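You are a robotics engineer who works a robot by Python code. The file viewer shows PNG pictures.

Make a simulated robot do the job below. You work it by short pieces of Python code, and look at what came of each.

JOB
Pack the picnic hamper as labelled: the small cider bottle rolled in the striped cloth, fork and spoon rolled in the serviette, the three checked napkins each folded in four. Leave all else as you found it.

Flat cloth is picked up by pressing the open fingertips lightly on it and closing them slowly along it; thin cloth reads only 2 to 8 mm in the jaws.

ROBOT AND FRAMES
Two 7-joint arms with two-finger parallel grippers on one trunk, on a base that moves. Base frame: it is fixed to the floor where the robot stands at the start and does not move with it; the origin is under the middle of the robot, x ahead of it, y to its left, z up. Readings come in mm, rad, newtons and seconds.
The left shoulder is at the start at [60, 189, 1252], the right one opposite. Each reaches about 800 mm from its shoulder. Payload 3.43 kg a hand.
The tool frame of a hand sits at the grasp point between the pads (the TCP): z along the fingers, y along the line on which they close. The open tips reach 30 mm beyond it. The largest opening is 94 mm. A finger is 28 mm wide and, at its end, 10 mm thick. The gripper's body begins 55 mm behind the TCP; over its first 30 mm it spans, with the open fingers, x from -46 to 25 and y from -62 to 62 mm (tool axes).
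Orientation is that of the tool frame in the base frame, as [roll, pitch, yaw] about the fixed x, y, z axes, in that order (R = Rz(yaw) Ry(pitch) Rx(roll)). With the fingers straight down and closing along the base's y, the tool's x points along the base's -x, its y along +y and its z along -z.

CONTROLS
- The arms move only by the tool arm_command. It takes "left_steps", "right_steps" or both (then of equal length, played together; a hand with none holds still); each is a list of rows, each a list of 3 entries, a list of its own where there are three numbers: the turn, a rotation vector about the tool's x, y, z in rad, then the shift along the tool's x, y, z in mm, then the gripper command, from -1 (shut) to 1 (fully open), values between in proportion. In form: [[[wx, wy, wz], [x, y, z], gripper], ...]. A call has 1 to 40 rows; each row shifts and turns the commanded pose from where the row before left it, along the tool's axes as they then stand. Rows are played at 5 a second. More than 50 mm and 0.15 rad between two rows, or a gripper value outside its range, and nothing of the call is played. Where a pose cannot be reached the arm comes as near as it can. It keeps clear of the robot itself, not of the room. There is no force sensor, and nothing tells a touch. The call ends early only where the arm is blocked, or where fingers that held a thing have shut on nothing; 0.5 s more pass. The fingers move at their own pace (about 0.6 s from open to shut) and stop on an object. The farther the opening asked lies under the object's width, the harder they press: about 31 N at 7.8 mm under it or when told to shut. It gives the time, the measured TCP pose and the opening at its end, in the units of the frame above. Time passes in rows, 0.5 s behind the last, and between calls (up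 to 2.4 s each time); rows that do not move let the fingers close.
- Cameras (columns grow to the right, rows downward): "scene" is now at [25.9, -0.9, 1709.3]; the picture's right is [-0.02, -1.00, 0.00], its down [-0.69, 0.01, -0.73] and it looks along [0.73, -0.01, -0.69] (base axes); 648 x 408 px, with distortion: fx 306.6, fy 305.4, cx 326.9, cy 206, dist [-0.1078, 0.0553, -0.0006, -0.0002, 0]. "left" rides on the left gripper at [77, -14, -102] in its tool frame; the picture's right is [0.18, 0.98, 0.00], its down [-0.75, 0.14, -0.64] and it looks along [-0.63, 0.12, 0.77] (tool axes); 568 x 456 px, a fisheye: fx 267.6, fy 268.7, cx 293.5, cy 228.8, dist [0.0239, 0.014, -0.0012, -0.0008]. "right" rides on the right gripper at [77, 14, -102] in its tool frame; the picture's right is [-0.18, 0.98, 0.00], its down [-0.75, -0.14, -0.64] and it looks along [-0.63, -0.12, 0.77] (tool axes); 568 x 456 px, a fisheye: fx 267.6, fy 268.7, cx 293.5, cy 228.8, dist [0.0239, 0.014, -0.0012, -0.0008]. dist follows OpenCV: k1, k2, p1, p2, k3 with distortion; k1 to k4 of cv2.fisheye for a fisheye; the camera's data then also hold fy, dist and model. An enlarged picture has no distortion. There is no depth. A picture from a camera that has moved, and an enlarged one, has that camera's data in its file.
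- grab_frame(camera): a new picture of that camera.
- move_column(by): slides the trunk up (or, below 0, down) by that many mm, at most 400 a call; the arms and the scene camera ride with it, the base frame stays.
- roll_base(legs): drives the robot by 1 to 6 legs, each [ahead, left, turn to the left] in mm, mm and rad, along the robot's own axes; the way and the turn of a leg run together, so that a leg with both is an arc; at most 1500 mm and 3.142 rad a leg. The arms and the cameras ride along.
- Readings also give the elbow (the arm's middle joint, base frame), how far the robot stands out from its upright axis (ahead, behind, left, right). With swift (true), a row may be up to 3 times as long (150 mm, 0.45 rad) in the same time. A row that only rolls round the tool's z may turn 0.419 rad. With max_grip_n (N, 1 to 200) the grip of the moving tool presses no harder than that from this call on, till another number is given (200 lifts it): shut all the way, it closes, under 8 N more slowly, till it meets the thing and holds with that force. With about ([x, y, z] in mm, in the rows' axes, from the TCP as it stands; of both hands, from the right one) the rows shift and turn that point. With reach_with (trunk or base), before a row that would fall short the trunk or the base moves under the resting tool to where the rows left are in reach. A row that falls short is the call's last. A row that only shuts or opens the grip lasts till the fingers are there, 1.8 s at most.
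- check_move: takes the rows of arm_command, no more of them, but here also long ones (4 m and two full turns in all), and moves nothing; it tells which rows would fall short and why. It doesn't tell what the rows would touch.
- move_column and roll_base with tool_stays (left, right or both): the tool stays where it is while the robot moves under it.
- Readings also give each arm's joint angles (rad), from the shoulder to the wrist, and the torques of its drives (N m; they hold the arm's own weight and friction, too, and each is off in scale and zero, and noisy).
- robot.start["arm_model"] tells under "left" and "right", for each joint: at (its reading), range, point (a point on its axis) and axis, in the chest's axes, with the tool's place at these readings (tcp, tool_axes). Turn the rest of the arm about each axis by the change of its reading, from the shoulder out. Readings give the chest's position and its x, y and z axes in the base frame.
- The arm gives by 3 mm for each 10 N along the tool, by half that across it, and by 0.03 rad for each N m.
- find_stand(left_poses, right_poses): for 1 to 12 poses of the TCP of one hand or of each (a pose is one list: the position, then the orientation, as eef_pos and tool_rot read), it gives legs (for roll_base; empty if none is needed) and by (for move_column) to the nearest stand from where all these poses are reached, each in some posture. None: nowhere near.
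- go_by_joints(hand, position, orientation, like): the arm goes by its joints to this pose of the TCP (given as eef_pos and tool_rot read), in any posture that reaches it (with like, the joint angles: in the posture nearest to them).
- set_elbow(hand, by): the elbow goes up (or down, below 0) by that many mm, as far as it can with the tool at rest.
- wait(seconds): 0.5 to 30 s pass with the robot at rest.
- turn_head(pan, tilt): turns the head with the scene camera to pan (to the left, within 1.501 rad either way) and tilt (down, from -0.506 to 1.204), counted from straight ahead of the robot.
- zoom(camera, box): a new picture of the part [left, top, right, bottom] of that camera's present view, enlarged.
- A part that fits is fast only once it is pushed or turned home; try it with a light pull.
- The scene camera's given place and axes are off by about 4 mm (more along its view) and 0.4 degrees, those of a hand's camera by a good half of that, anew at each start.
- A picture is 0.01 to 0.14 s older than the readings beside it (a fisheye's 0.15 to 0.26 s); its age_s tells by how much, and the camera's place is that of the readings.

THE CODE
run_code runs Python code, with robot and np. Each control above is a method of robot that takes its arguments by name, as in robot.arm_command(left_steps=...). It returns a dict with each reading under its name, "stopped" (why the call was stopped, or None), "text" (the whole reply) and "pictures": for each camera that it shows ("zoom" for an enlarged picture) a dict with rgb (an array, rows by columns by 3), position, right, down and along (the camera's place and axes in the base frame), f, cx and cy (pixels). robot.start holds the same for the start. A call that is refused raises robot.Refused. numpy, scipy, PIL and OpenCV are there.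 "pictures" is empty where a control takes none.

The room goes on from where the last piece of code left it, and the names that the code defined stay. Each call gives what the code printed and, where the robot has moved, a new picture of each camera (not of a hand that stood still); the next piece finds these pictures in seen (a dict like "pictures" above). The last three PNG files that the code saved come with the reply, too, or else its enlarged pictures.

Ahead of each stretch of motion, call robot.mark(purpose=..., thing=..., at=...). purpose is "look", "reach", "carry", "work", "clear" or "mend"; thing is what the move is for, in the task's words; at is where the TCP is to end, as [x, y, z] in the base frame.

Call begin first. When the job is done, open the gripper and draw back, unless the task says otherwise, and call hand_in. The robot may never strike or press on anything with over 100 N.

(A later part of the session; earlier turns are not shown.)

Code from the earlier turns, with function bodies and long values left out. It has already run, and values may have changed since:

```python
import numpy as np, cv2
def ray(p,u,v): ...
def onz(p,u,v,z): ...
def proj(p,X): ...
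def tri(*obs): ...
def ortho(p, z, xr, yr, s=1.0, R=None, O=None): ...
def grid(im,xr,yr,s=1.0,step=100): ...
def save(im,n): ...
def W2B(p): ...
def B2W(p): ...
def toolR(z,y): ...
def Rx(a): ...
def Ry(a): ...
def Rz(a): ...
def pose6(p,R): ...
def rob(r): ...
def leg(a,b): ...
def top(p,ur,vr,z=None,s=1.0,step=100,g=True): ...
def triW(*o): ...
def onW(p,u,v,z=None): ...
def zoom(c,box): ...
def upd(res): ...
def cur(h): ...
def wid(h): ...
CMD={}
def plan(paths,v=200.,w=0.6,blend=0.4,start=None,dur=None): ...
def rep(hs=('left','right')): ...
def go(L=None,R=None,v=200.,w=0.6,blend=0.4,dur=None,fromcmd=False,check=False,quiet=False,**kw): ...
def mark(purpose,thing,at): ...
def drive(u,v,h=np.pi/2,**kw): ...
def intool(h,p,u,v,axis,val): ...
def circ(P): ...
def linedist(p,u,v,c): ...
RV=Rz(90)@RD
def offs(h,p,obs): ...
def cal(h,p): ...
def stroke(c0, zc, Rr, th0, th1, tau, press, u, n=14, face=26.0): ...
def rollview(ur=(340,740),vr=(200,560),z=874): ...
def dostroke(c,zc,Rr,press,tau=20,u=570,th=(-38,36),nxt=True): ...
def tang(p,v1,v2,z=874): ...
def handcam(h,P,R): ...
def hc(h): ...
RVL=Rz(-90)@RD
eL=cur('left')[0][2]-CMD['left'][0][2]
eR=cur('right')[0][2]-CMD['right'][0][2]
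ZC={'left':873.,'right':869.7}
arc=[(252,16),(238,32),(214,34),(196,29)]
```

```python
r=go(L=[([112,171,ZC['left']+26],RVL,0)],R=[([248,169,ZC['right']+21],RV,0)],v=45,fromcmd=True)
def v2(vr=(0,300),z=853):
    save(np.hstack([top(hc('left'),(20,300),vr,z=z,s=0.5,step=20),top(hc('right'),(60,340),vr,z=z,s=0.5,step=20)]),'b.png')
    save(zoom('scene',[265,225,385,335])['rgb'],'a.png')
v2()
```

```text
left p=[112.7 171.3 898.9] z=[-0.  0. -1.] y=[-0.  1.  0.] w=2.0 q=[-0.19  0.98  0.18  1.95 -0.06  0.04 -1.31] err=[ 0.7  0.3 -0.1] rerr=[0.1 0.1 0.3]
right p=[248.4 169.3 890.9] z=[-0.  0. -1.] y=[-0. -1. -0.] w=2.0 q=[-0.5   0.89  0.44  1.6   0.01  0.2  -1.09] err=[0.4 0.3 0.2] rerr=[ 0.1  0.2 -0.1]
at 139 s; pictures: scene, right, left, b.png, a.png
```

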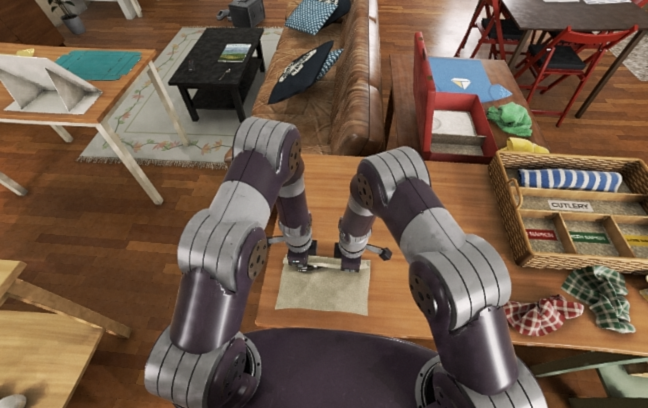

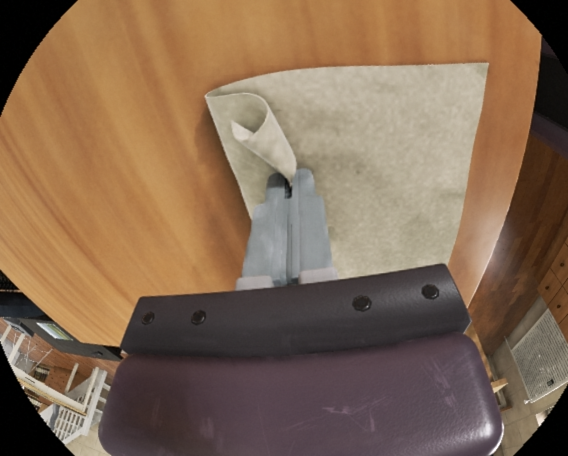

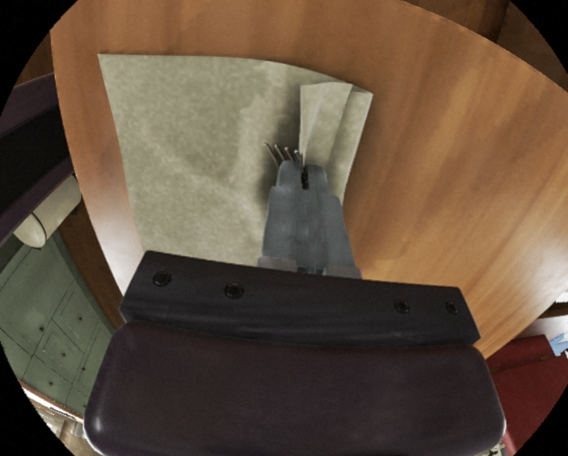

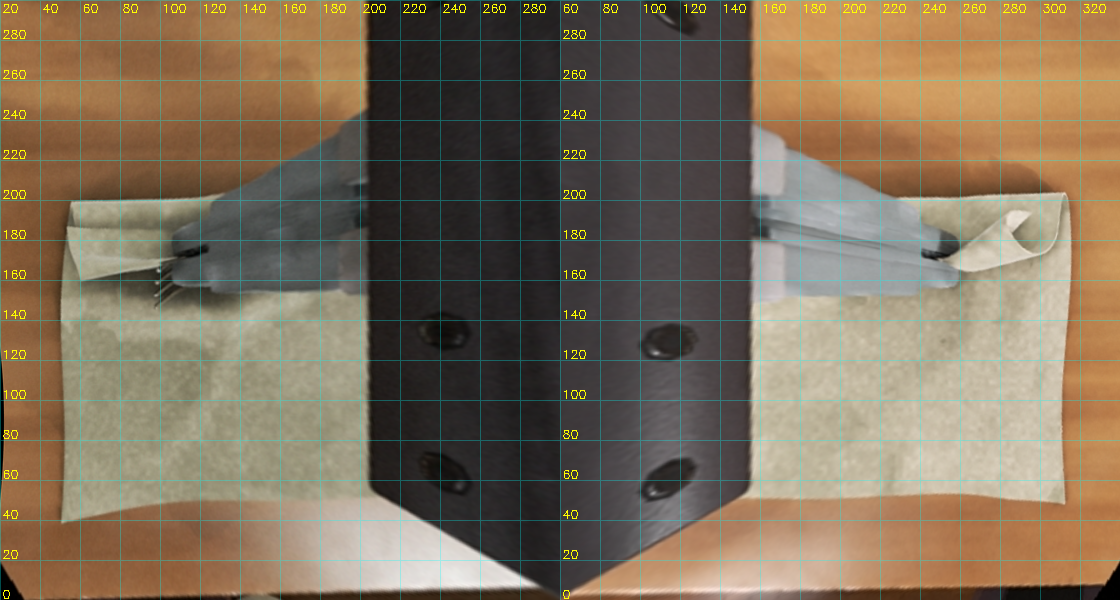

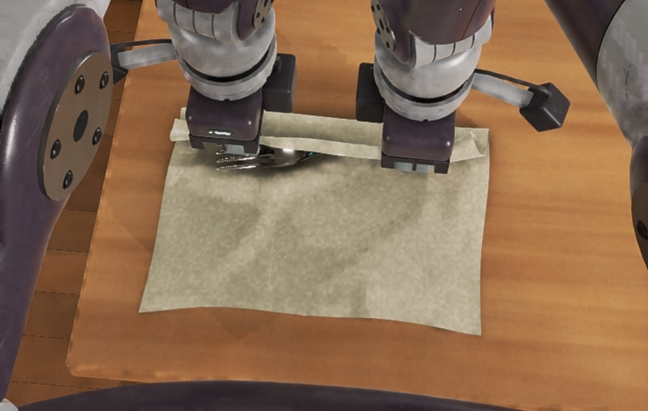

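```python
mark('reach','serviette',[112,72,890])
Lp=[([112,165,899],RVL,22),([112,150,903],RVL,30),([112,120,930],RVL,44),([112,74,893],RVL,44)]
Rp=[([248,163,891],RV,22),([248,148,895],RV,30),([248,120,928],RV,44),([248,76,891],RV,44)]
go(L=Lp,R=Rp,check=True,fromcmd=True)
r=go(L=Lp,R=Rp,v=[40,50,100,100],dur=[0.5,0,0,0],fromcmd=True)
v2(z=843)
```

```text
6 rows; every row is in reach
left p=[113.6  74.7 892.5] z=[ 0. -0. -1.] y=[-0.  1. -0.] w=43.3 q=[-0.27  0.9   0.34  2.17  0.   -0.28 -1.3 ] err=[ 1.6  0.7 -0.5] rerr=[-0.1 -0.   0.3]
right p=[247.8  76.1 891.3] z=[-0.  0. -1.] y=[-0. -1. -0.] w=42.9 q=[-0.65  0.75  0.61  1.82 -0.01 -0.04 -0.92] err=[-0.2  0.1  0.3] rerr=[ 0.1  0.1 -0.1]
at 143 s; pictures: scene, right, left, b.png, a.png
```

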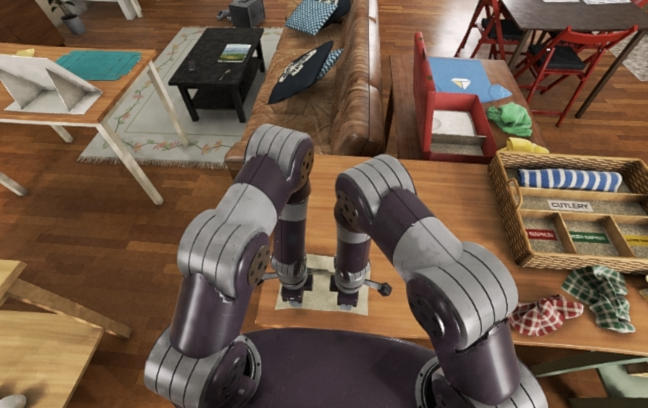

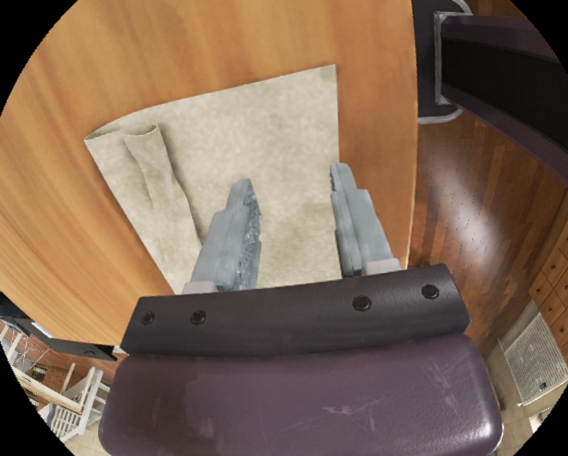

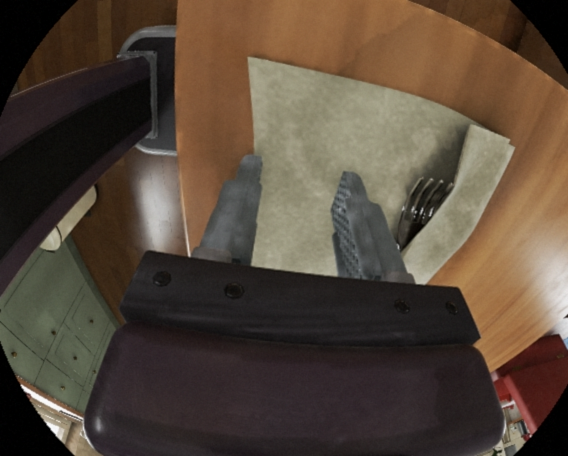

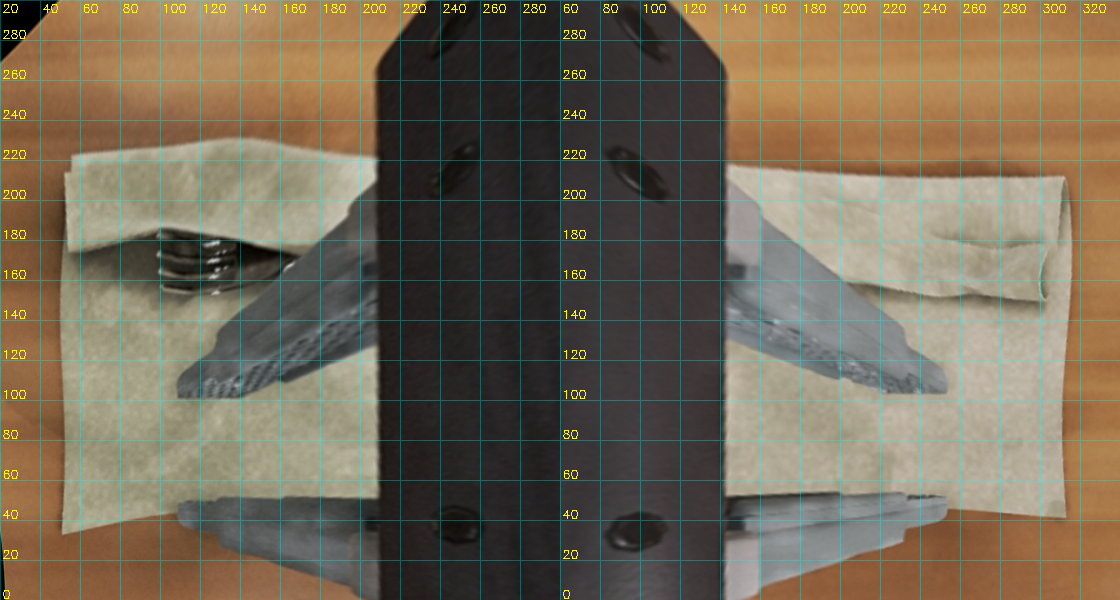

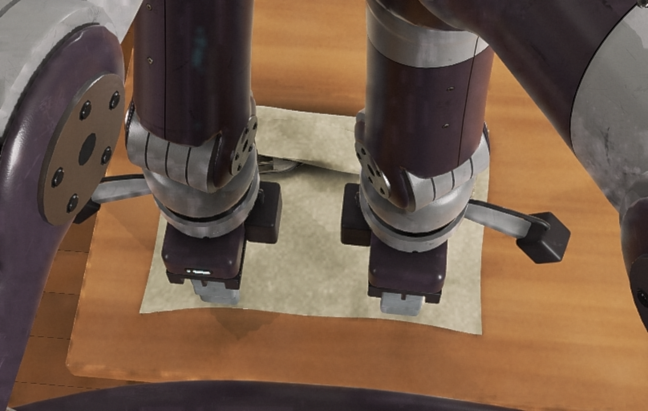

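```python
for h in ('left','right'): CMD[h]=cur(h)
r=go(L=[([112,63,880],RVL,33),([112,63,870.5],RVL,33)],R=[([248,67,878],RV,33),([248,67,868],RV,33)],v=[50,25],fromcmd=True,blend=0.2)
eL=cur('left')[0][2]-CMD['left'][0][2]; eR=cur('right')[0][2]-CMD['right'][0][2]
print(eL,eR)
if 1.0<eL<4.5 and 1.0<eR<4.5:
    mark('work','serviette',[112,70,871])
    r=go(L=[([112,64,870.5],RVL,24),([112,70,870.5],RVL,0),([112,70,870.5],RVL,0)],R=[([248,68,868],RV,24),([248,74,868],RV,0),([248,74,868],RV,0)],dur=[0.4,1.0,0.4],blend=0.2,fromcmd=True,max_grip_n=200)
```

```text
left p=[112.   62.6 873.5] z=[-0.  0. -1.] y=[-0.  1.  0.] w=33.0 q=[-0.27  0.96  0.38  2.15  0.01 -0.36 -1.3 ] err=[ 0.  -0.4  3. ] rerr=[0.2 0.1 0.3]
right p=[248.   66.6 870. ] z=[ 0. -0. -1.] y=[ 0.01 -1.    0.  ] w=31.9 q=[-0.66  0.81  0.63  1.78 -0.02 -0.08 -0.9 ] err=[ 0.  -0.4  2. ] rerr=[-0.1 -0.   0.3]
3.0 2.0
left p=[112.4  69.  873.6] z=[ 0.  0. -1.] y=[0. 1. 0.] w=1.8 q=[-0.26  0.96  0.37  2.13  0.   -0.32 -1.31] err=[ 0.4 -1.   3.1] rerr=[ 0.  -0.  -0.1]
right p=[248.4  73.1 870. ] z=[-0. -0. -1.] y=[ 0. -1.  0.] w=6.6 q=[-0.65  0.82  0.62  1.77 -0.04 -0.06 -0.88] err=[ 0.4 -0.9  2. ] rerr=[-0.1  0.1  0.2]
at 148 s; pictures: scene, right, left
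```

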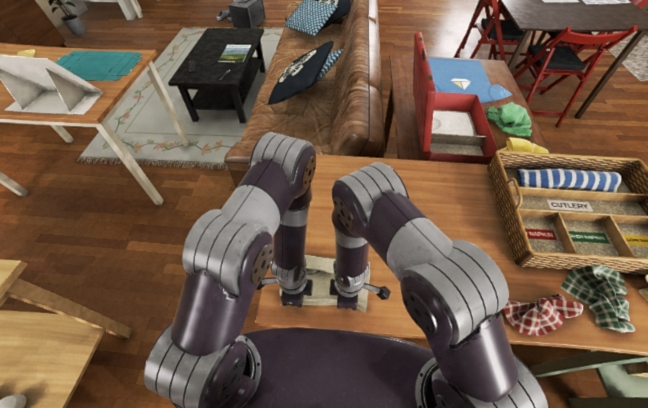

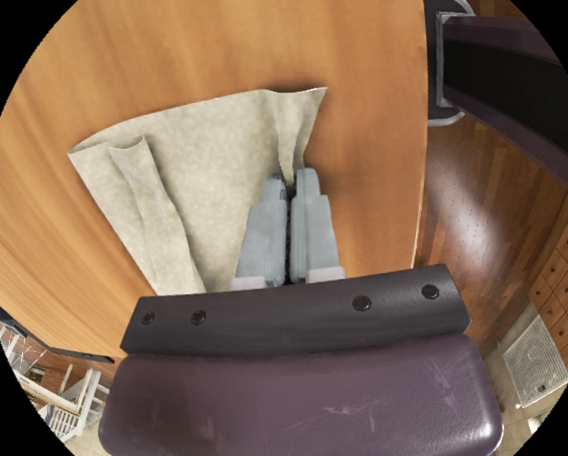

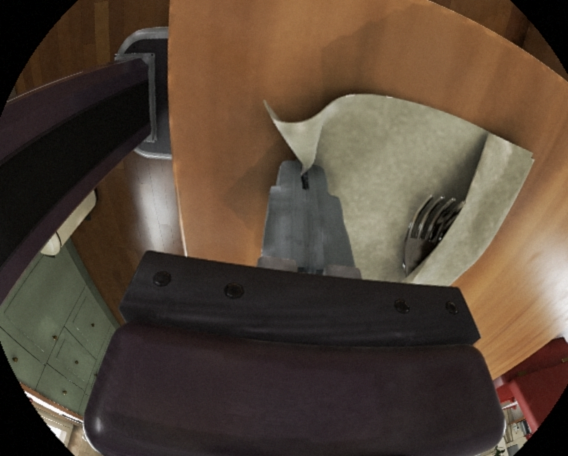

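```python
mark('work','serviette',[112,210,903])
arc=[(75,18),(100,52),(145,62),(185,44),(208,33)]
Lp=[([112,v,ZC['left']+z],RVL,0) for v,z in arc];Rp=[([248,v+3,ZC['right']+z-(4 if v>180 else 0)],RV,0) for v,z in arc]
go(L=Lp,R=Rp,check=True,fromcmd=True,v=70)
r=go(L=Lp,R=Rp,v=70,fromcmd=True)
v2(vr=(60,300),z=853)
```

```text
15 rows; every row is in reach
left p=[112.7 208.  906.5] z=[-0.  0. -1.] y=[0. 1. 0.] w=1.8 q=[-0.17  1.01  0.12  1.84 -0.02  0.17 -1.38] err=[ 0.7 -0.   0.5] rerr=[ 0.1  0.2 -0.3]
right p=[247.7 211.  898.9] z=[-0.01 -0.   -1.  ] y=[ 0. -1.  0.] w=6.6 q=[-0.45  0.91  0.46  1.43  0.02  0.35 -1.14] err=[-0.3  0.   0.2] rerr=[-0.2  0.3  0.2]
at 152 s; pictures: scene, right, left, b.png, a.png
```

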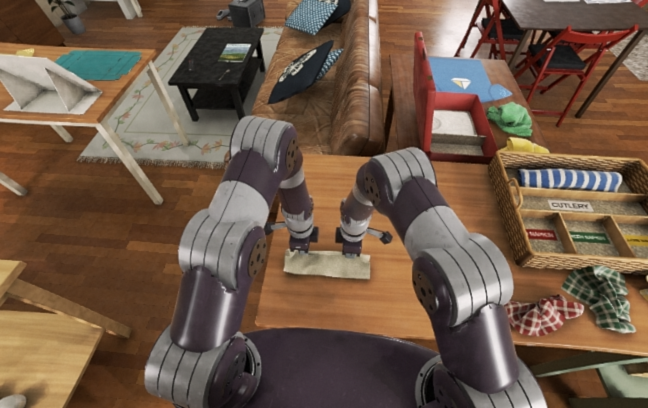

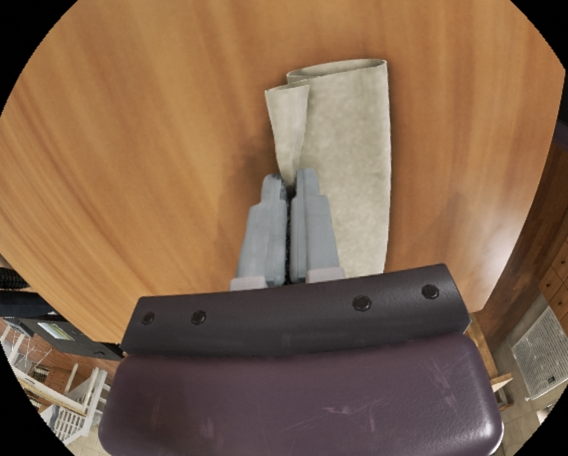

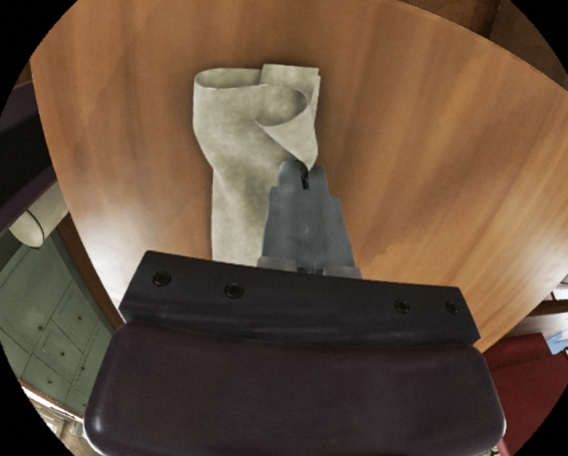

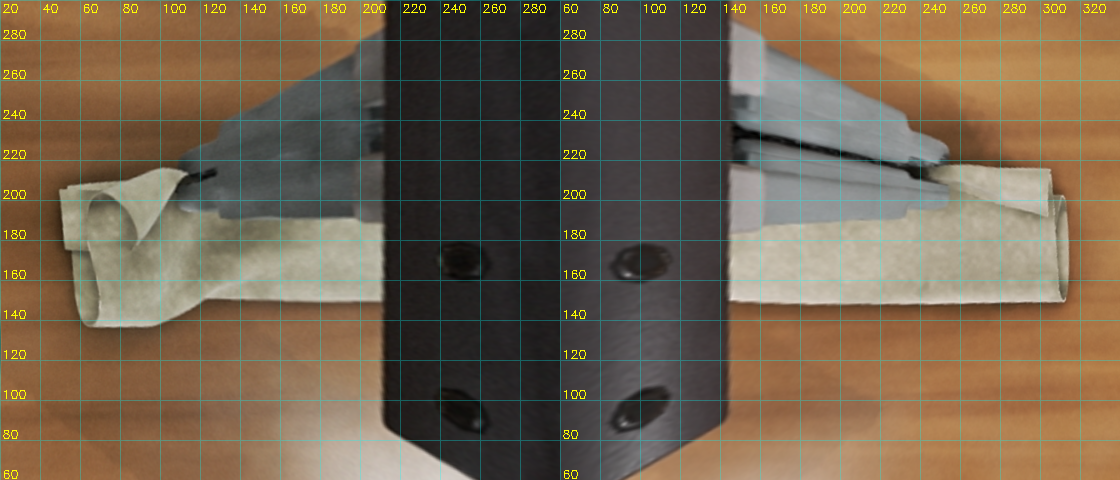

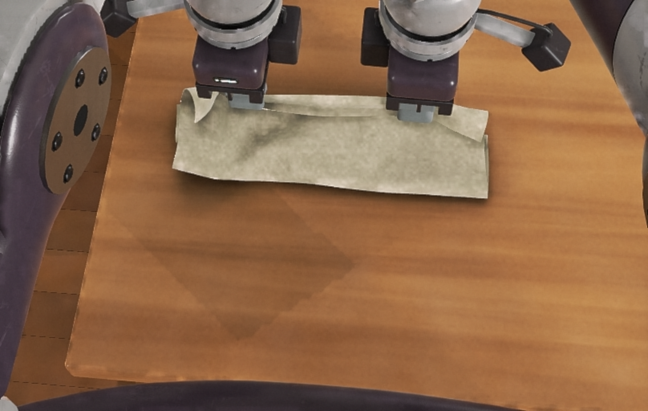

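```python
mark('work','serviette',[112,240,885])
arc=[(228,27),(240,13)]
Lp=[([112,v,ZC['left']+z],RVL,0) for v,z in arc];Rp=[([248,v+5,ZC['right']+z-3],RV,0) for v,z in arc]
r=go(L=Lp,R=Rp,v=40,fromcmd=True)
v2(vr=(60,300),z=853)
```

```text
left p=[112.9 240.7 887.4] z=[-0.  0. -1.] y=[0. 1. 0.] w=1.8 q=[-0.16  1.12  0.08  1.69 -0.01  0.25 -1.4 ] err=[0.9 0.7 1.4] rerr=[ 0.2  0.1 -0.1]
right p=[247.8 245.8 879.8] z=[ 0. -0. -1.] y=[ 0. -1.  0.] w=6.6 q=[-0.42  1.05  0.39  1.27  0.    0.43 -1.16] err=[-0.2  0.8  0.1] rerr=[-0.1 -0.   0.2]
at 155 s; pictures: scene, right, left, b.png, a.png
```

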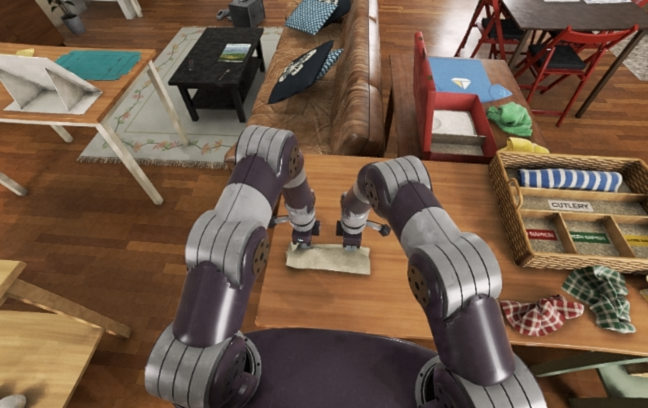

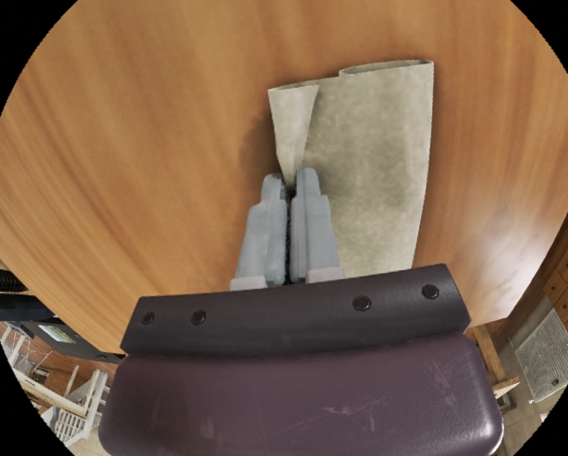

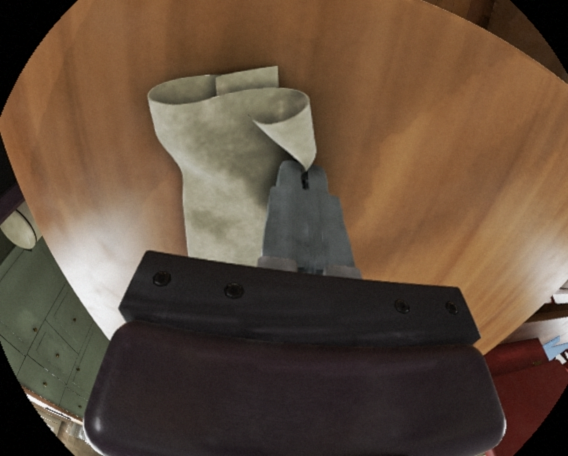

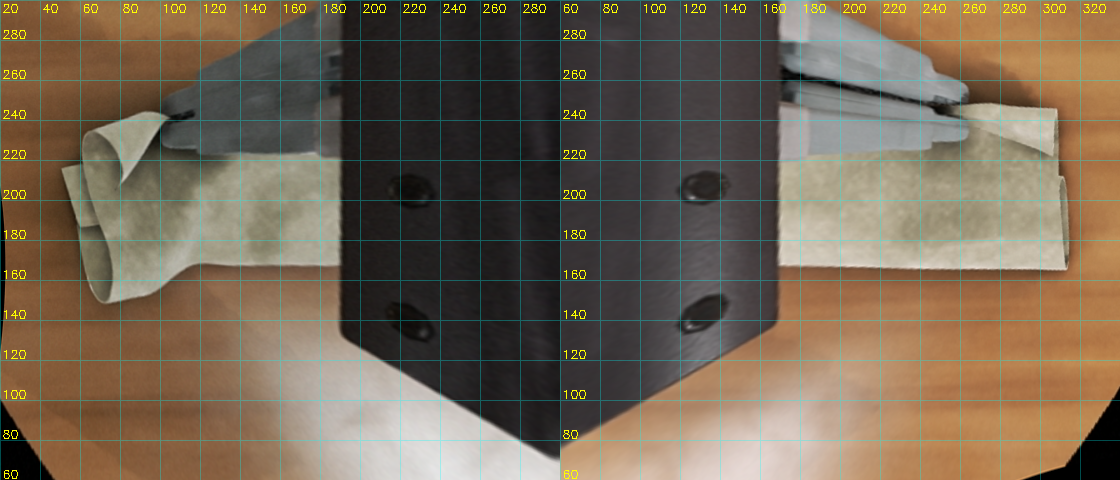

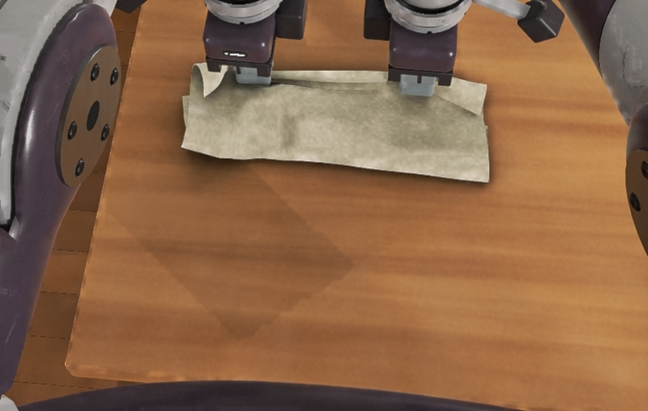

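```python
mark('reach','fork and spoon in serviette',[185,190,872])
Lp=[([112,247,886],RVL,16),([112,262,886],RVL,20),([108,265,925],RVL,25),([20,270,960],Rz(20)@RVL,40),([-10,270,990],Rz(40)@RVL,40)]
Rp=[([248,252,878],RV,18),([248,267,877],RV,22),([248,265,920],RV,40),([215,215,925],RV,60),([186,190,905],RV,60)]
r=go(L=Lp,R=Rp,v=[30,40,100,140,120],dur=[0.5,0,0,0,0],fromcmd=True)
save(top(hc('right'),(40,340),(100,300),z=850,s=0.5,step=20),'b.png');save(zoom('scene',[265,225,385,305])['rgb'],'a.png')
```

```text
left p=[-10.2 268.9 991.6] z=[-0.  0. -1.] y=[-0.64  0.77  0.  ] w=38.7 q=[ 0.14  0.9   0.02  1.72 -0.    0.49 -1.01] err=[-0.2 -1.1  1.6] rerr=[ 0.2  0.1 -0. ]
right p=[186.5 189.9 904.8] z=[ 0. -0. -1.] y=[ 0.01 -1.    0.  ] w=58.5 q=[-0.6   0.92  0.44  1.39 -0.01  0.39 -0.97] err=[ 0.5 -0.1 -0.2] rerr=[-0.  -0.2  0.3]
at 159 s; pictures: scene, right, left, b.png, a.png
```

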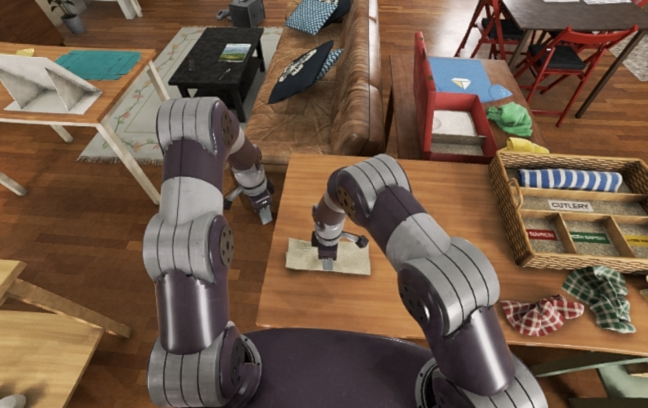

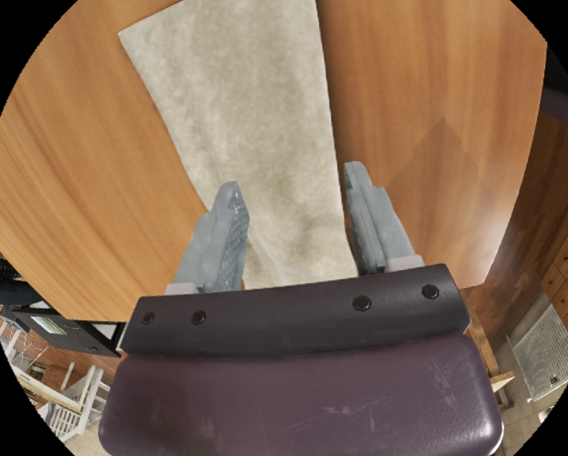

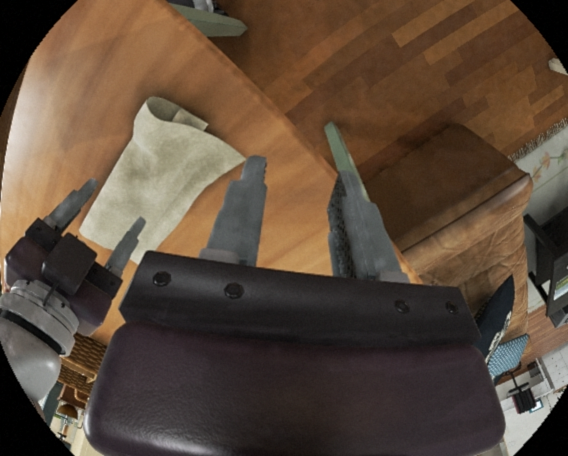

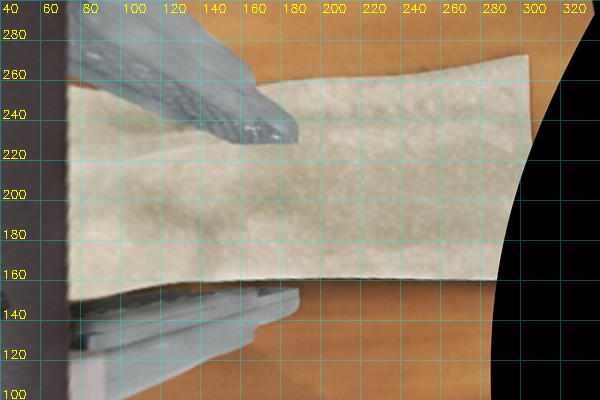

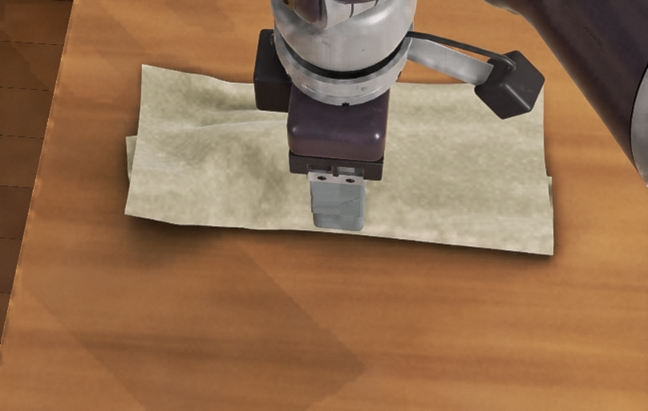

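```python
CMD['right']=cur('right')
r=go(R=[([186,188,890],RV,66),([186,188,873.5],RV,66)],v=[60,40],fromcmd=True,blend=0.2)
r=go(R=[([186,188,873.5],RV,0),([186,188,873.5],RV,0)],dur=[1.4,0.4],blend=0.0,fromcmd=True,max_grip_n=22)
save(zoom('scene',[265,225,385,305])['rgb'],'a.png')
```

```text
right p=[185.9 187.8 873.7] z=[-0. -0. -1.] y=[-0. -1.  0.] w=65.6 q=[-0.6   1.    0.45  1.33  0.01  0.36 -0.98] err=[-0.1 -0.2  0.2] rerr=[-0.1  0.2 -0.2]
right p=[186.  187.6 874.2] z=[-0.  0. -1.] y=[-0. -1. -0.] w=6.8 q=[-0.6   1.    0.45  1.34 -0.    0.35 -0.96] err=[ 0.  -0.4  0.7] rerr=[ 0.2  0.1 -0.2]
at 165 s; pictures: scene, right, a.png
```

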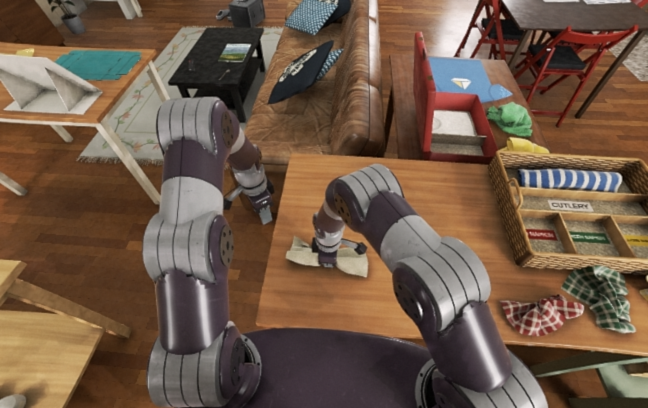

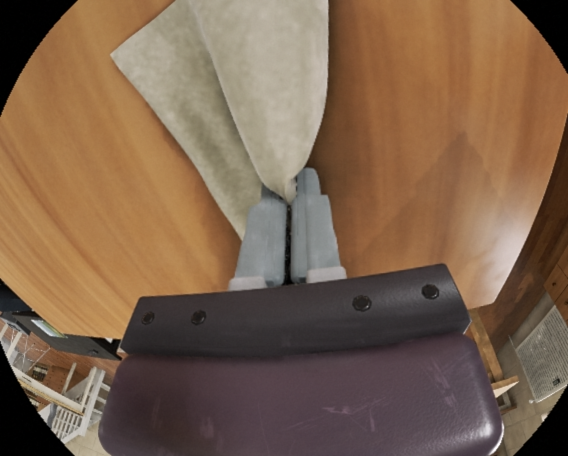

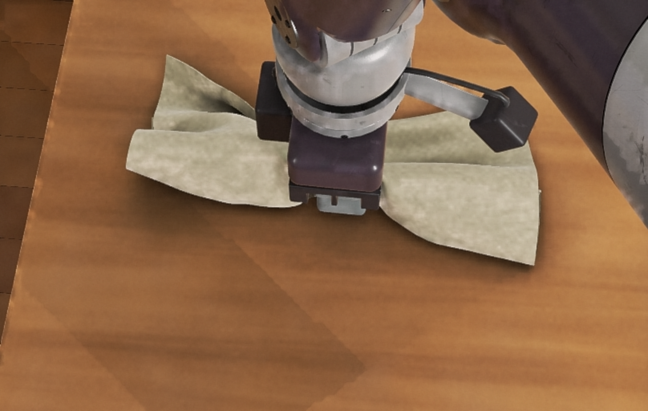

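```python
save(zoom('left',[30,70,270,310])['rgb'],'c.png')
mark('carry','fork and spoon in serviette',[1028,470,880])
r=go(R=[([186,188,910],RV,0)],v=45,fromcmd=True)
save(zoom('scene',[265,215,385,295])['rgb'],'a.png'); save(zoom('left',[30,70,270,310])['rgb'],'b.png')
```

```text
right p=[186.2 187.7 910. ] z=[ 0.  0. -1.] y=[-0. -1. -0.] w=6.6 q=[-0.6   0.9   0.45  1.41 -0.    0.39 -0.96] err=[ 0.2 -0.3  0. ] rerr=[ 0.1 -0.  -0.2]
at 168 s; pictures: scene, right, c.png, a.png, b.png
```

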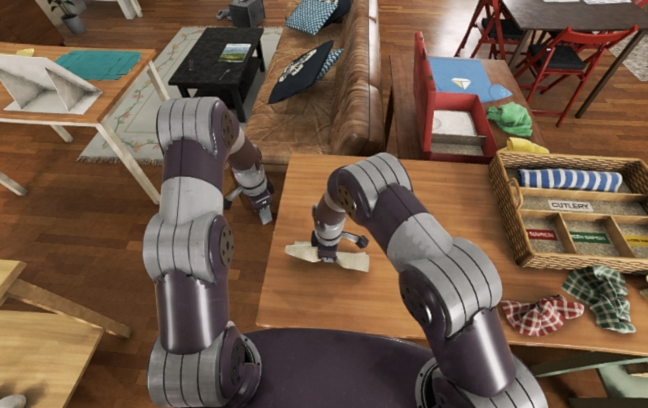

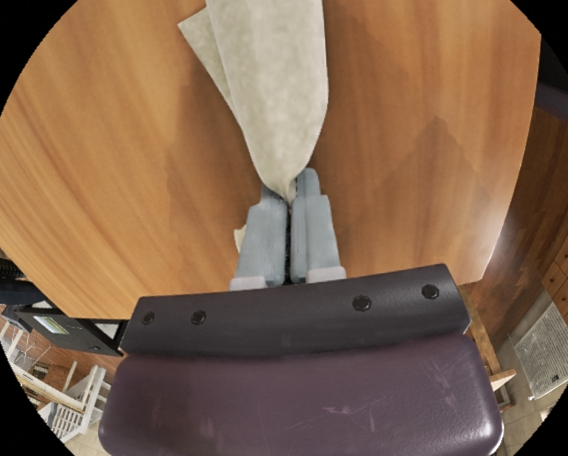

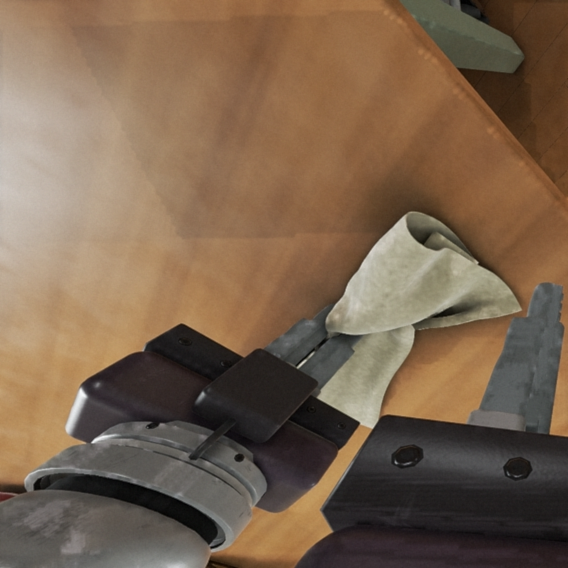

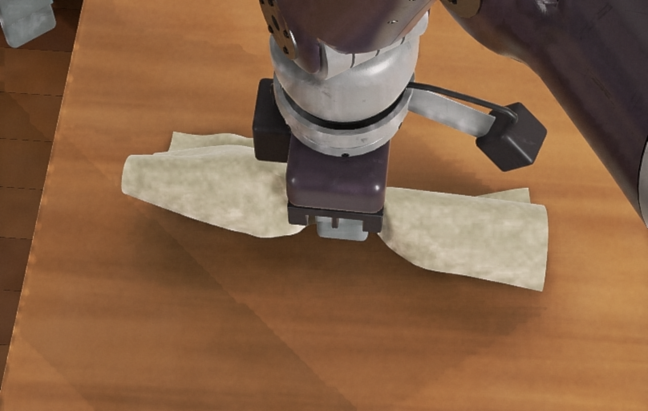

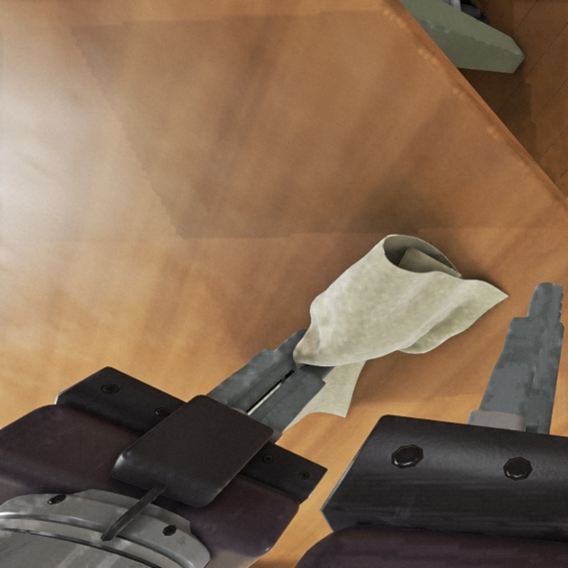

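```python
r=go(R=[([200,195,960],RV,0),([396,285,1085],RV,0)],v=[100,170],fromcmd=True)
Za=zoom('scene',[250,170,450,330])
r=drive(872,-62); rep()
Z=zoom('scene',[300,130,500,310])
save(Za['rgb'],'a.png');save(Z['rgb'],'b.png')
save(top(hc('right'),(740,1320),(200,700),z=888,s=1,step=50),'c.png')
```

```text
right p=[ 397.6  284.  1084.4] z=[-0.  0. -1.] y=[-0. -1. -0.] w=6.6 q=[-0.06  0.57  0.3   1.49  0.01  0.77 -1.51] err=[ 1.6 -1.  -0.6] rerr=[ 0.1  0.3 -0.2]
robot [874.938 -67.26    1.569]
left p=[626.4 425.  991.6] z=[-0.  0. -1.] y=[-0.64  0.77  0.01] w=38.7 q=[ 0.14  0.9   0.02  1.72 -0.    0.49 -1.01]
right p=[1033.2  440.7 1083.9] z=[-0.01  0.   -1.  ] y=[ 0. -1. -0.] w=6.6 q=[-0.06  0.57  0.3   1.49  0.01  0.77 -1.51]
at 197 s; pictures: scene, right, left, a.png, b.png, c.png
```

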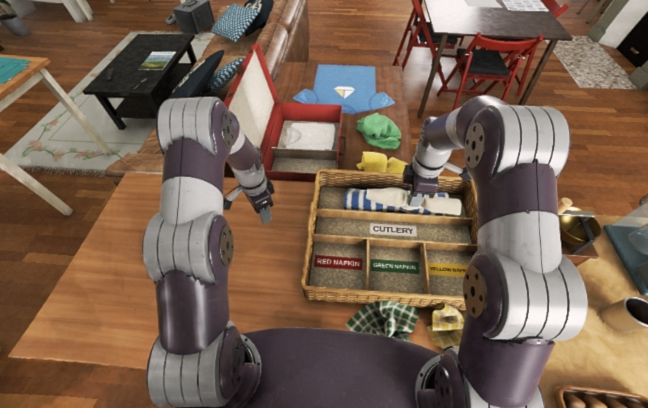

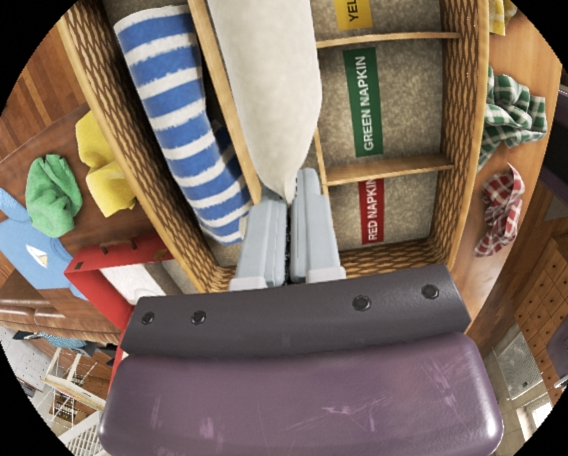

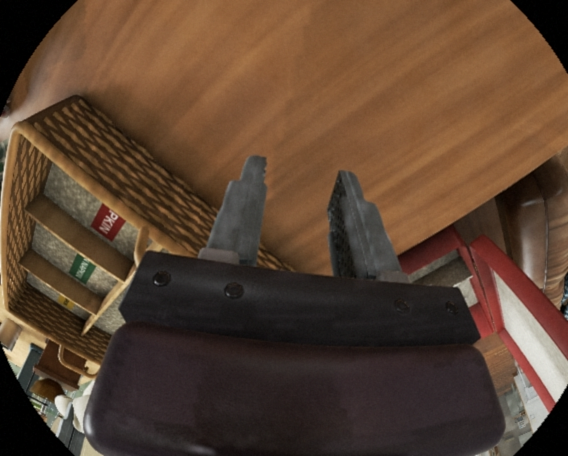

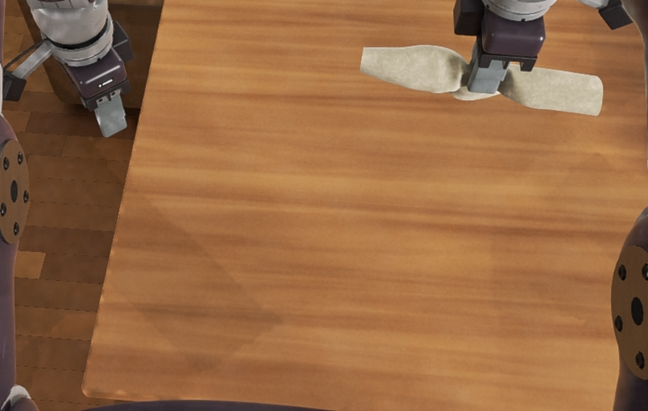

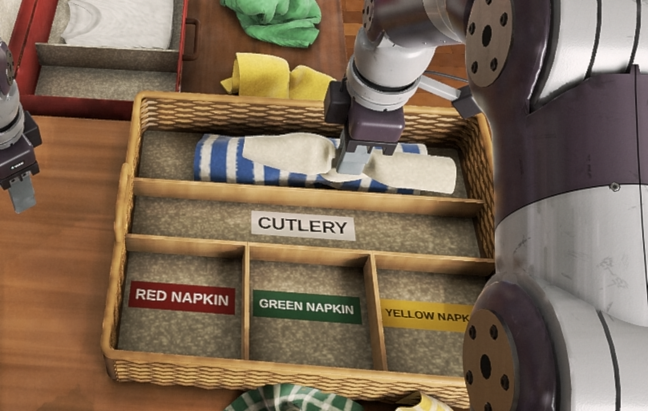

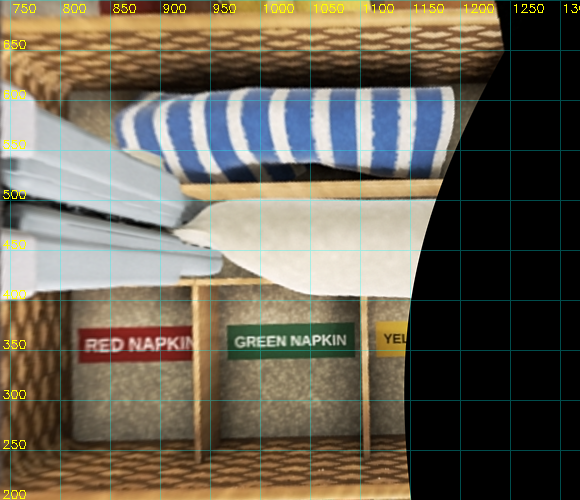

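```python
CMD['right']=cur('right')
RP_=Rz(0.8)@RV
wp=[([1030,452,990],RP_,0),([1030,452,925],RP_,0),([1030,464,900],RP_,0),([1030,474,886],RP_,0)]
go(R=wp,check=True,fromcmd=True)
r=go(R=wp,v=[140,90,45,35],fromcmd=True)
save(zoom('scene',[330,180,490,270])['rgb'],'a.png')
```

```text
8 rows; every row is in reach
right p=[1029.5  472.8  886.6] z=[-0.01  0.01 -1.  ] y=[ 0.01 -1.   -0.01] w=6.6 q=[-0.07  1.12  0.34  1.12  0.01  0.55 -1.52] err=[-0.5 -1.2  0.6] rerr=[ 0.3  0.3 -0.3]
at 200 s; pictures: scene, right, a.png
```

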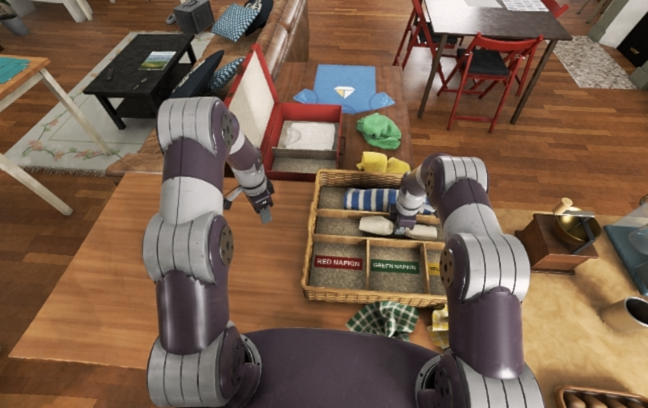

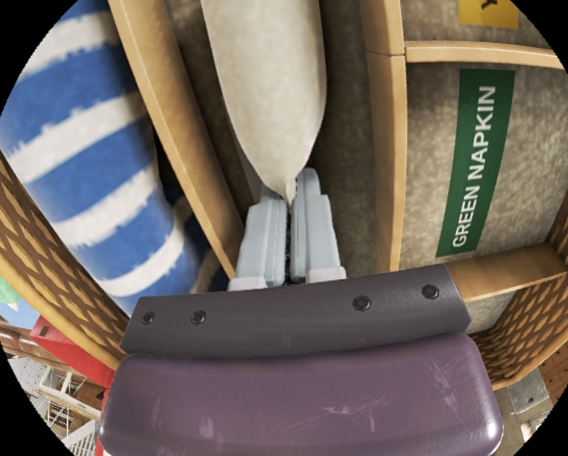

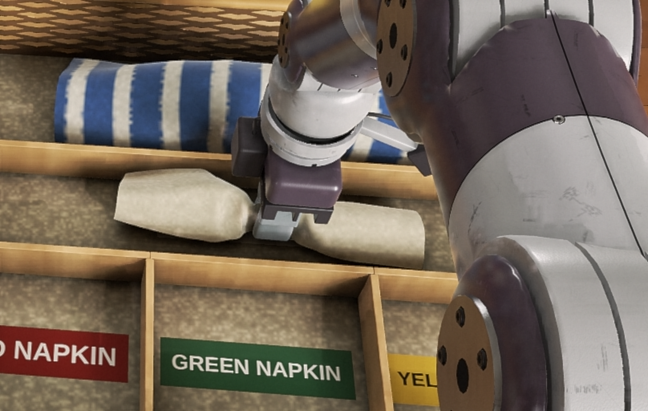

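```python
mark('clear','fork and spoon in serviette',[1060,330,1060])
wp=[([1030,473,883],RP_,0),([1030,472,883],RP_,10),([1030,471,883],RP_,44),([1030,471,960],RP_,46),([1060,330,1060],Rz(-70)@RV,50)]
r=go(R=wp,v=[20,20,20,80,190],dur=[0.2,0.2,1.0,0,0],fromcmd=True,blend=0.2,w=0.68)
save(zoom('scene',[330,170,490,270])['rgb'],'a.png')
```

```text
right p=[1059.6  329.6 1060.9] z=[-0. -0. -1.] y=[-0.94 -0.34  0.  ] w=50.2 q=[-0.01  0.28  0.5   1.89  0.01  0.47 -0.35] err=[-0.4 -0.4  0.9] rerr=[-0.2  0.2 -0.1]
at 205 s; pictures: scene, right, a.png
```

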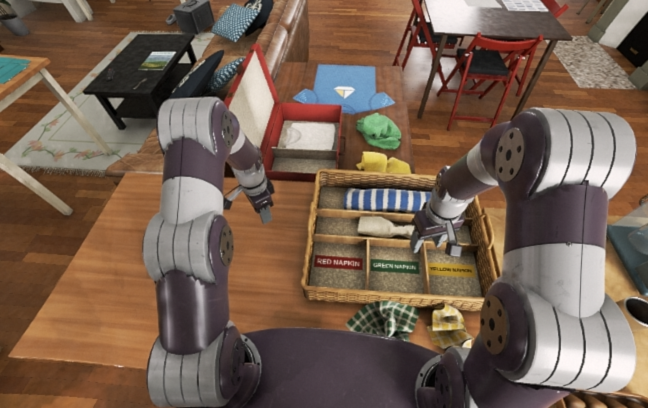

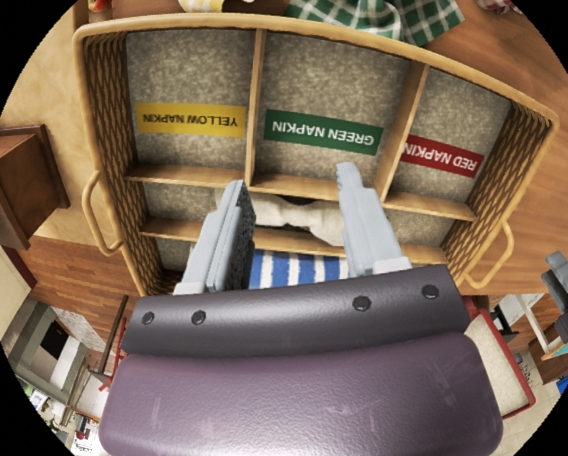

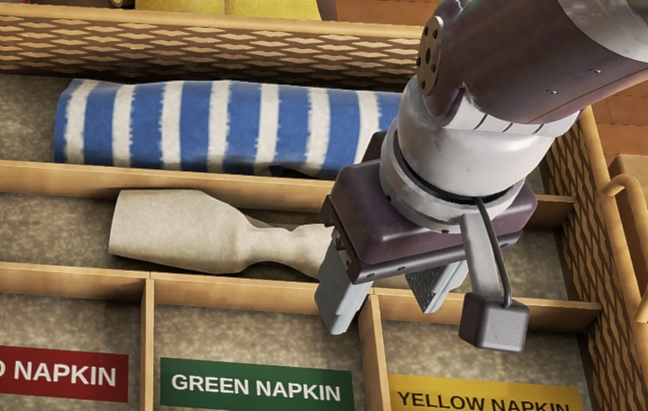

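```python
mark('reach','red napkin',[820,90,900])
r=drive(640,-228); rep()
r=upd(robot.turn_head(pan=-0.1,tilt=1.05))
save(top(hc('right'),(640,1320),(-30,330),z=848,s=0.7,step=50),'c.png')
```

```text
robot [ 639.373 -232.433    1.58 ]
left p=[391.5 259.8 991.7] z=[-0.  0. -1.] y=[-0.65  0.76  0.  ] w=38.7 q=[ 0.14  0.9   0.02  1.72 -0.    0.49 -1.01]
right p=[ 826.1  167.3 1060.4] z=[-0. -0. -1.] y=[-0.94 -0.35  0.  ] w=50.2 q=[-0.01  0.28  0.5   1.89  0.01  0.47 -0.35]
at 209 s; pictures: scene, right, left, c.png
```

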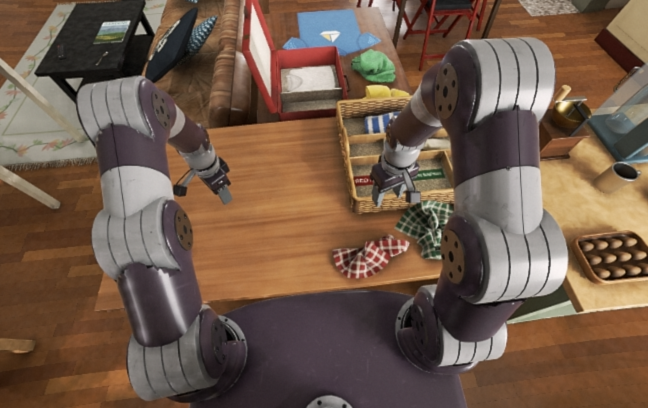

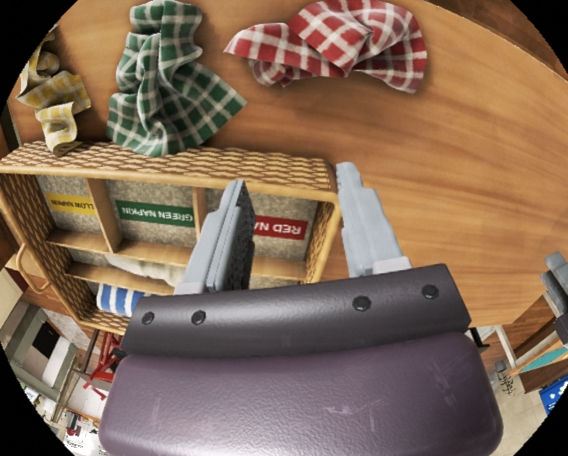

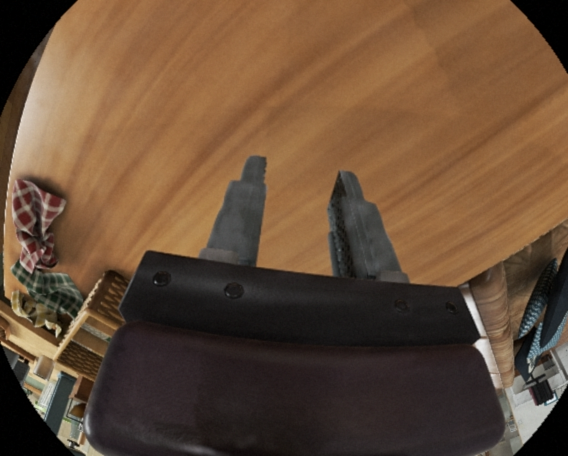

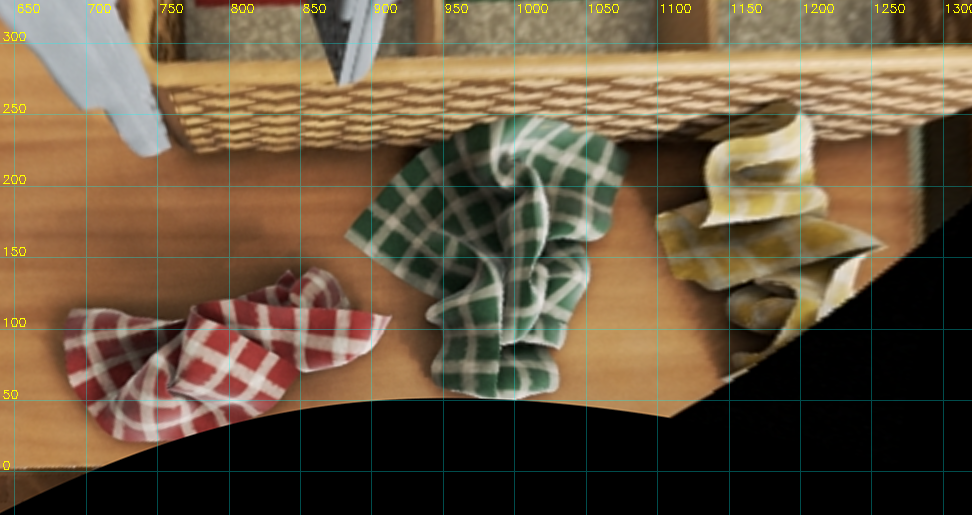

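```python
A=zoom('scene',[322,215,422,290]); Bz=cal('right',zoom('right',[215,0,435,130])); C=cal('left',zoom('left',[0,170,110,280]))
save(A['rgb'],'a.png');save(Bz['rgb'],'b.png');save(C['rgb'],'c.png')
```

```text
at 209 s; pictures: a.png, b.png, c.png
```

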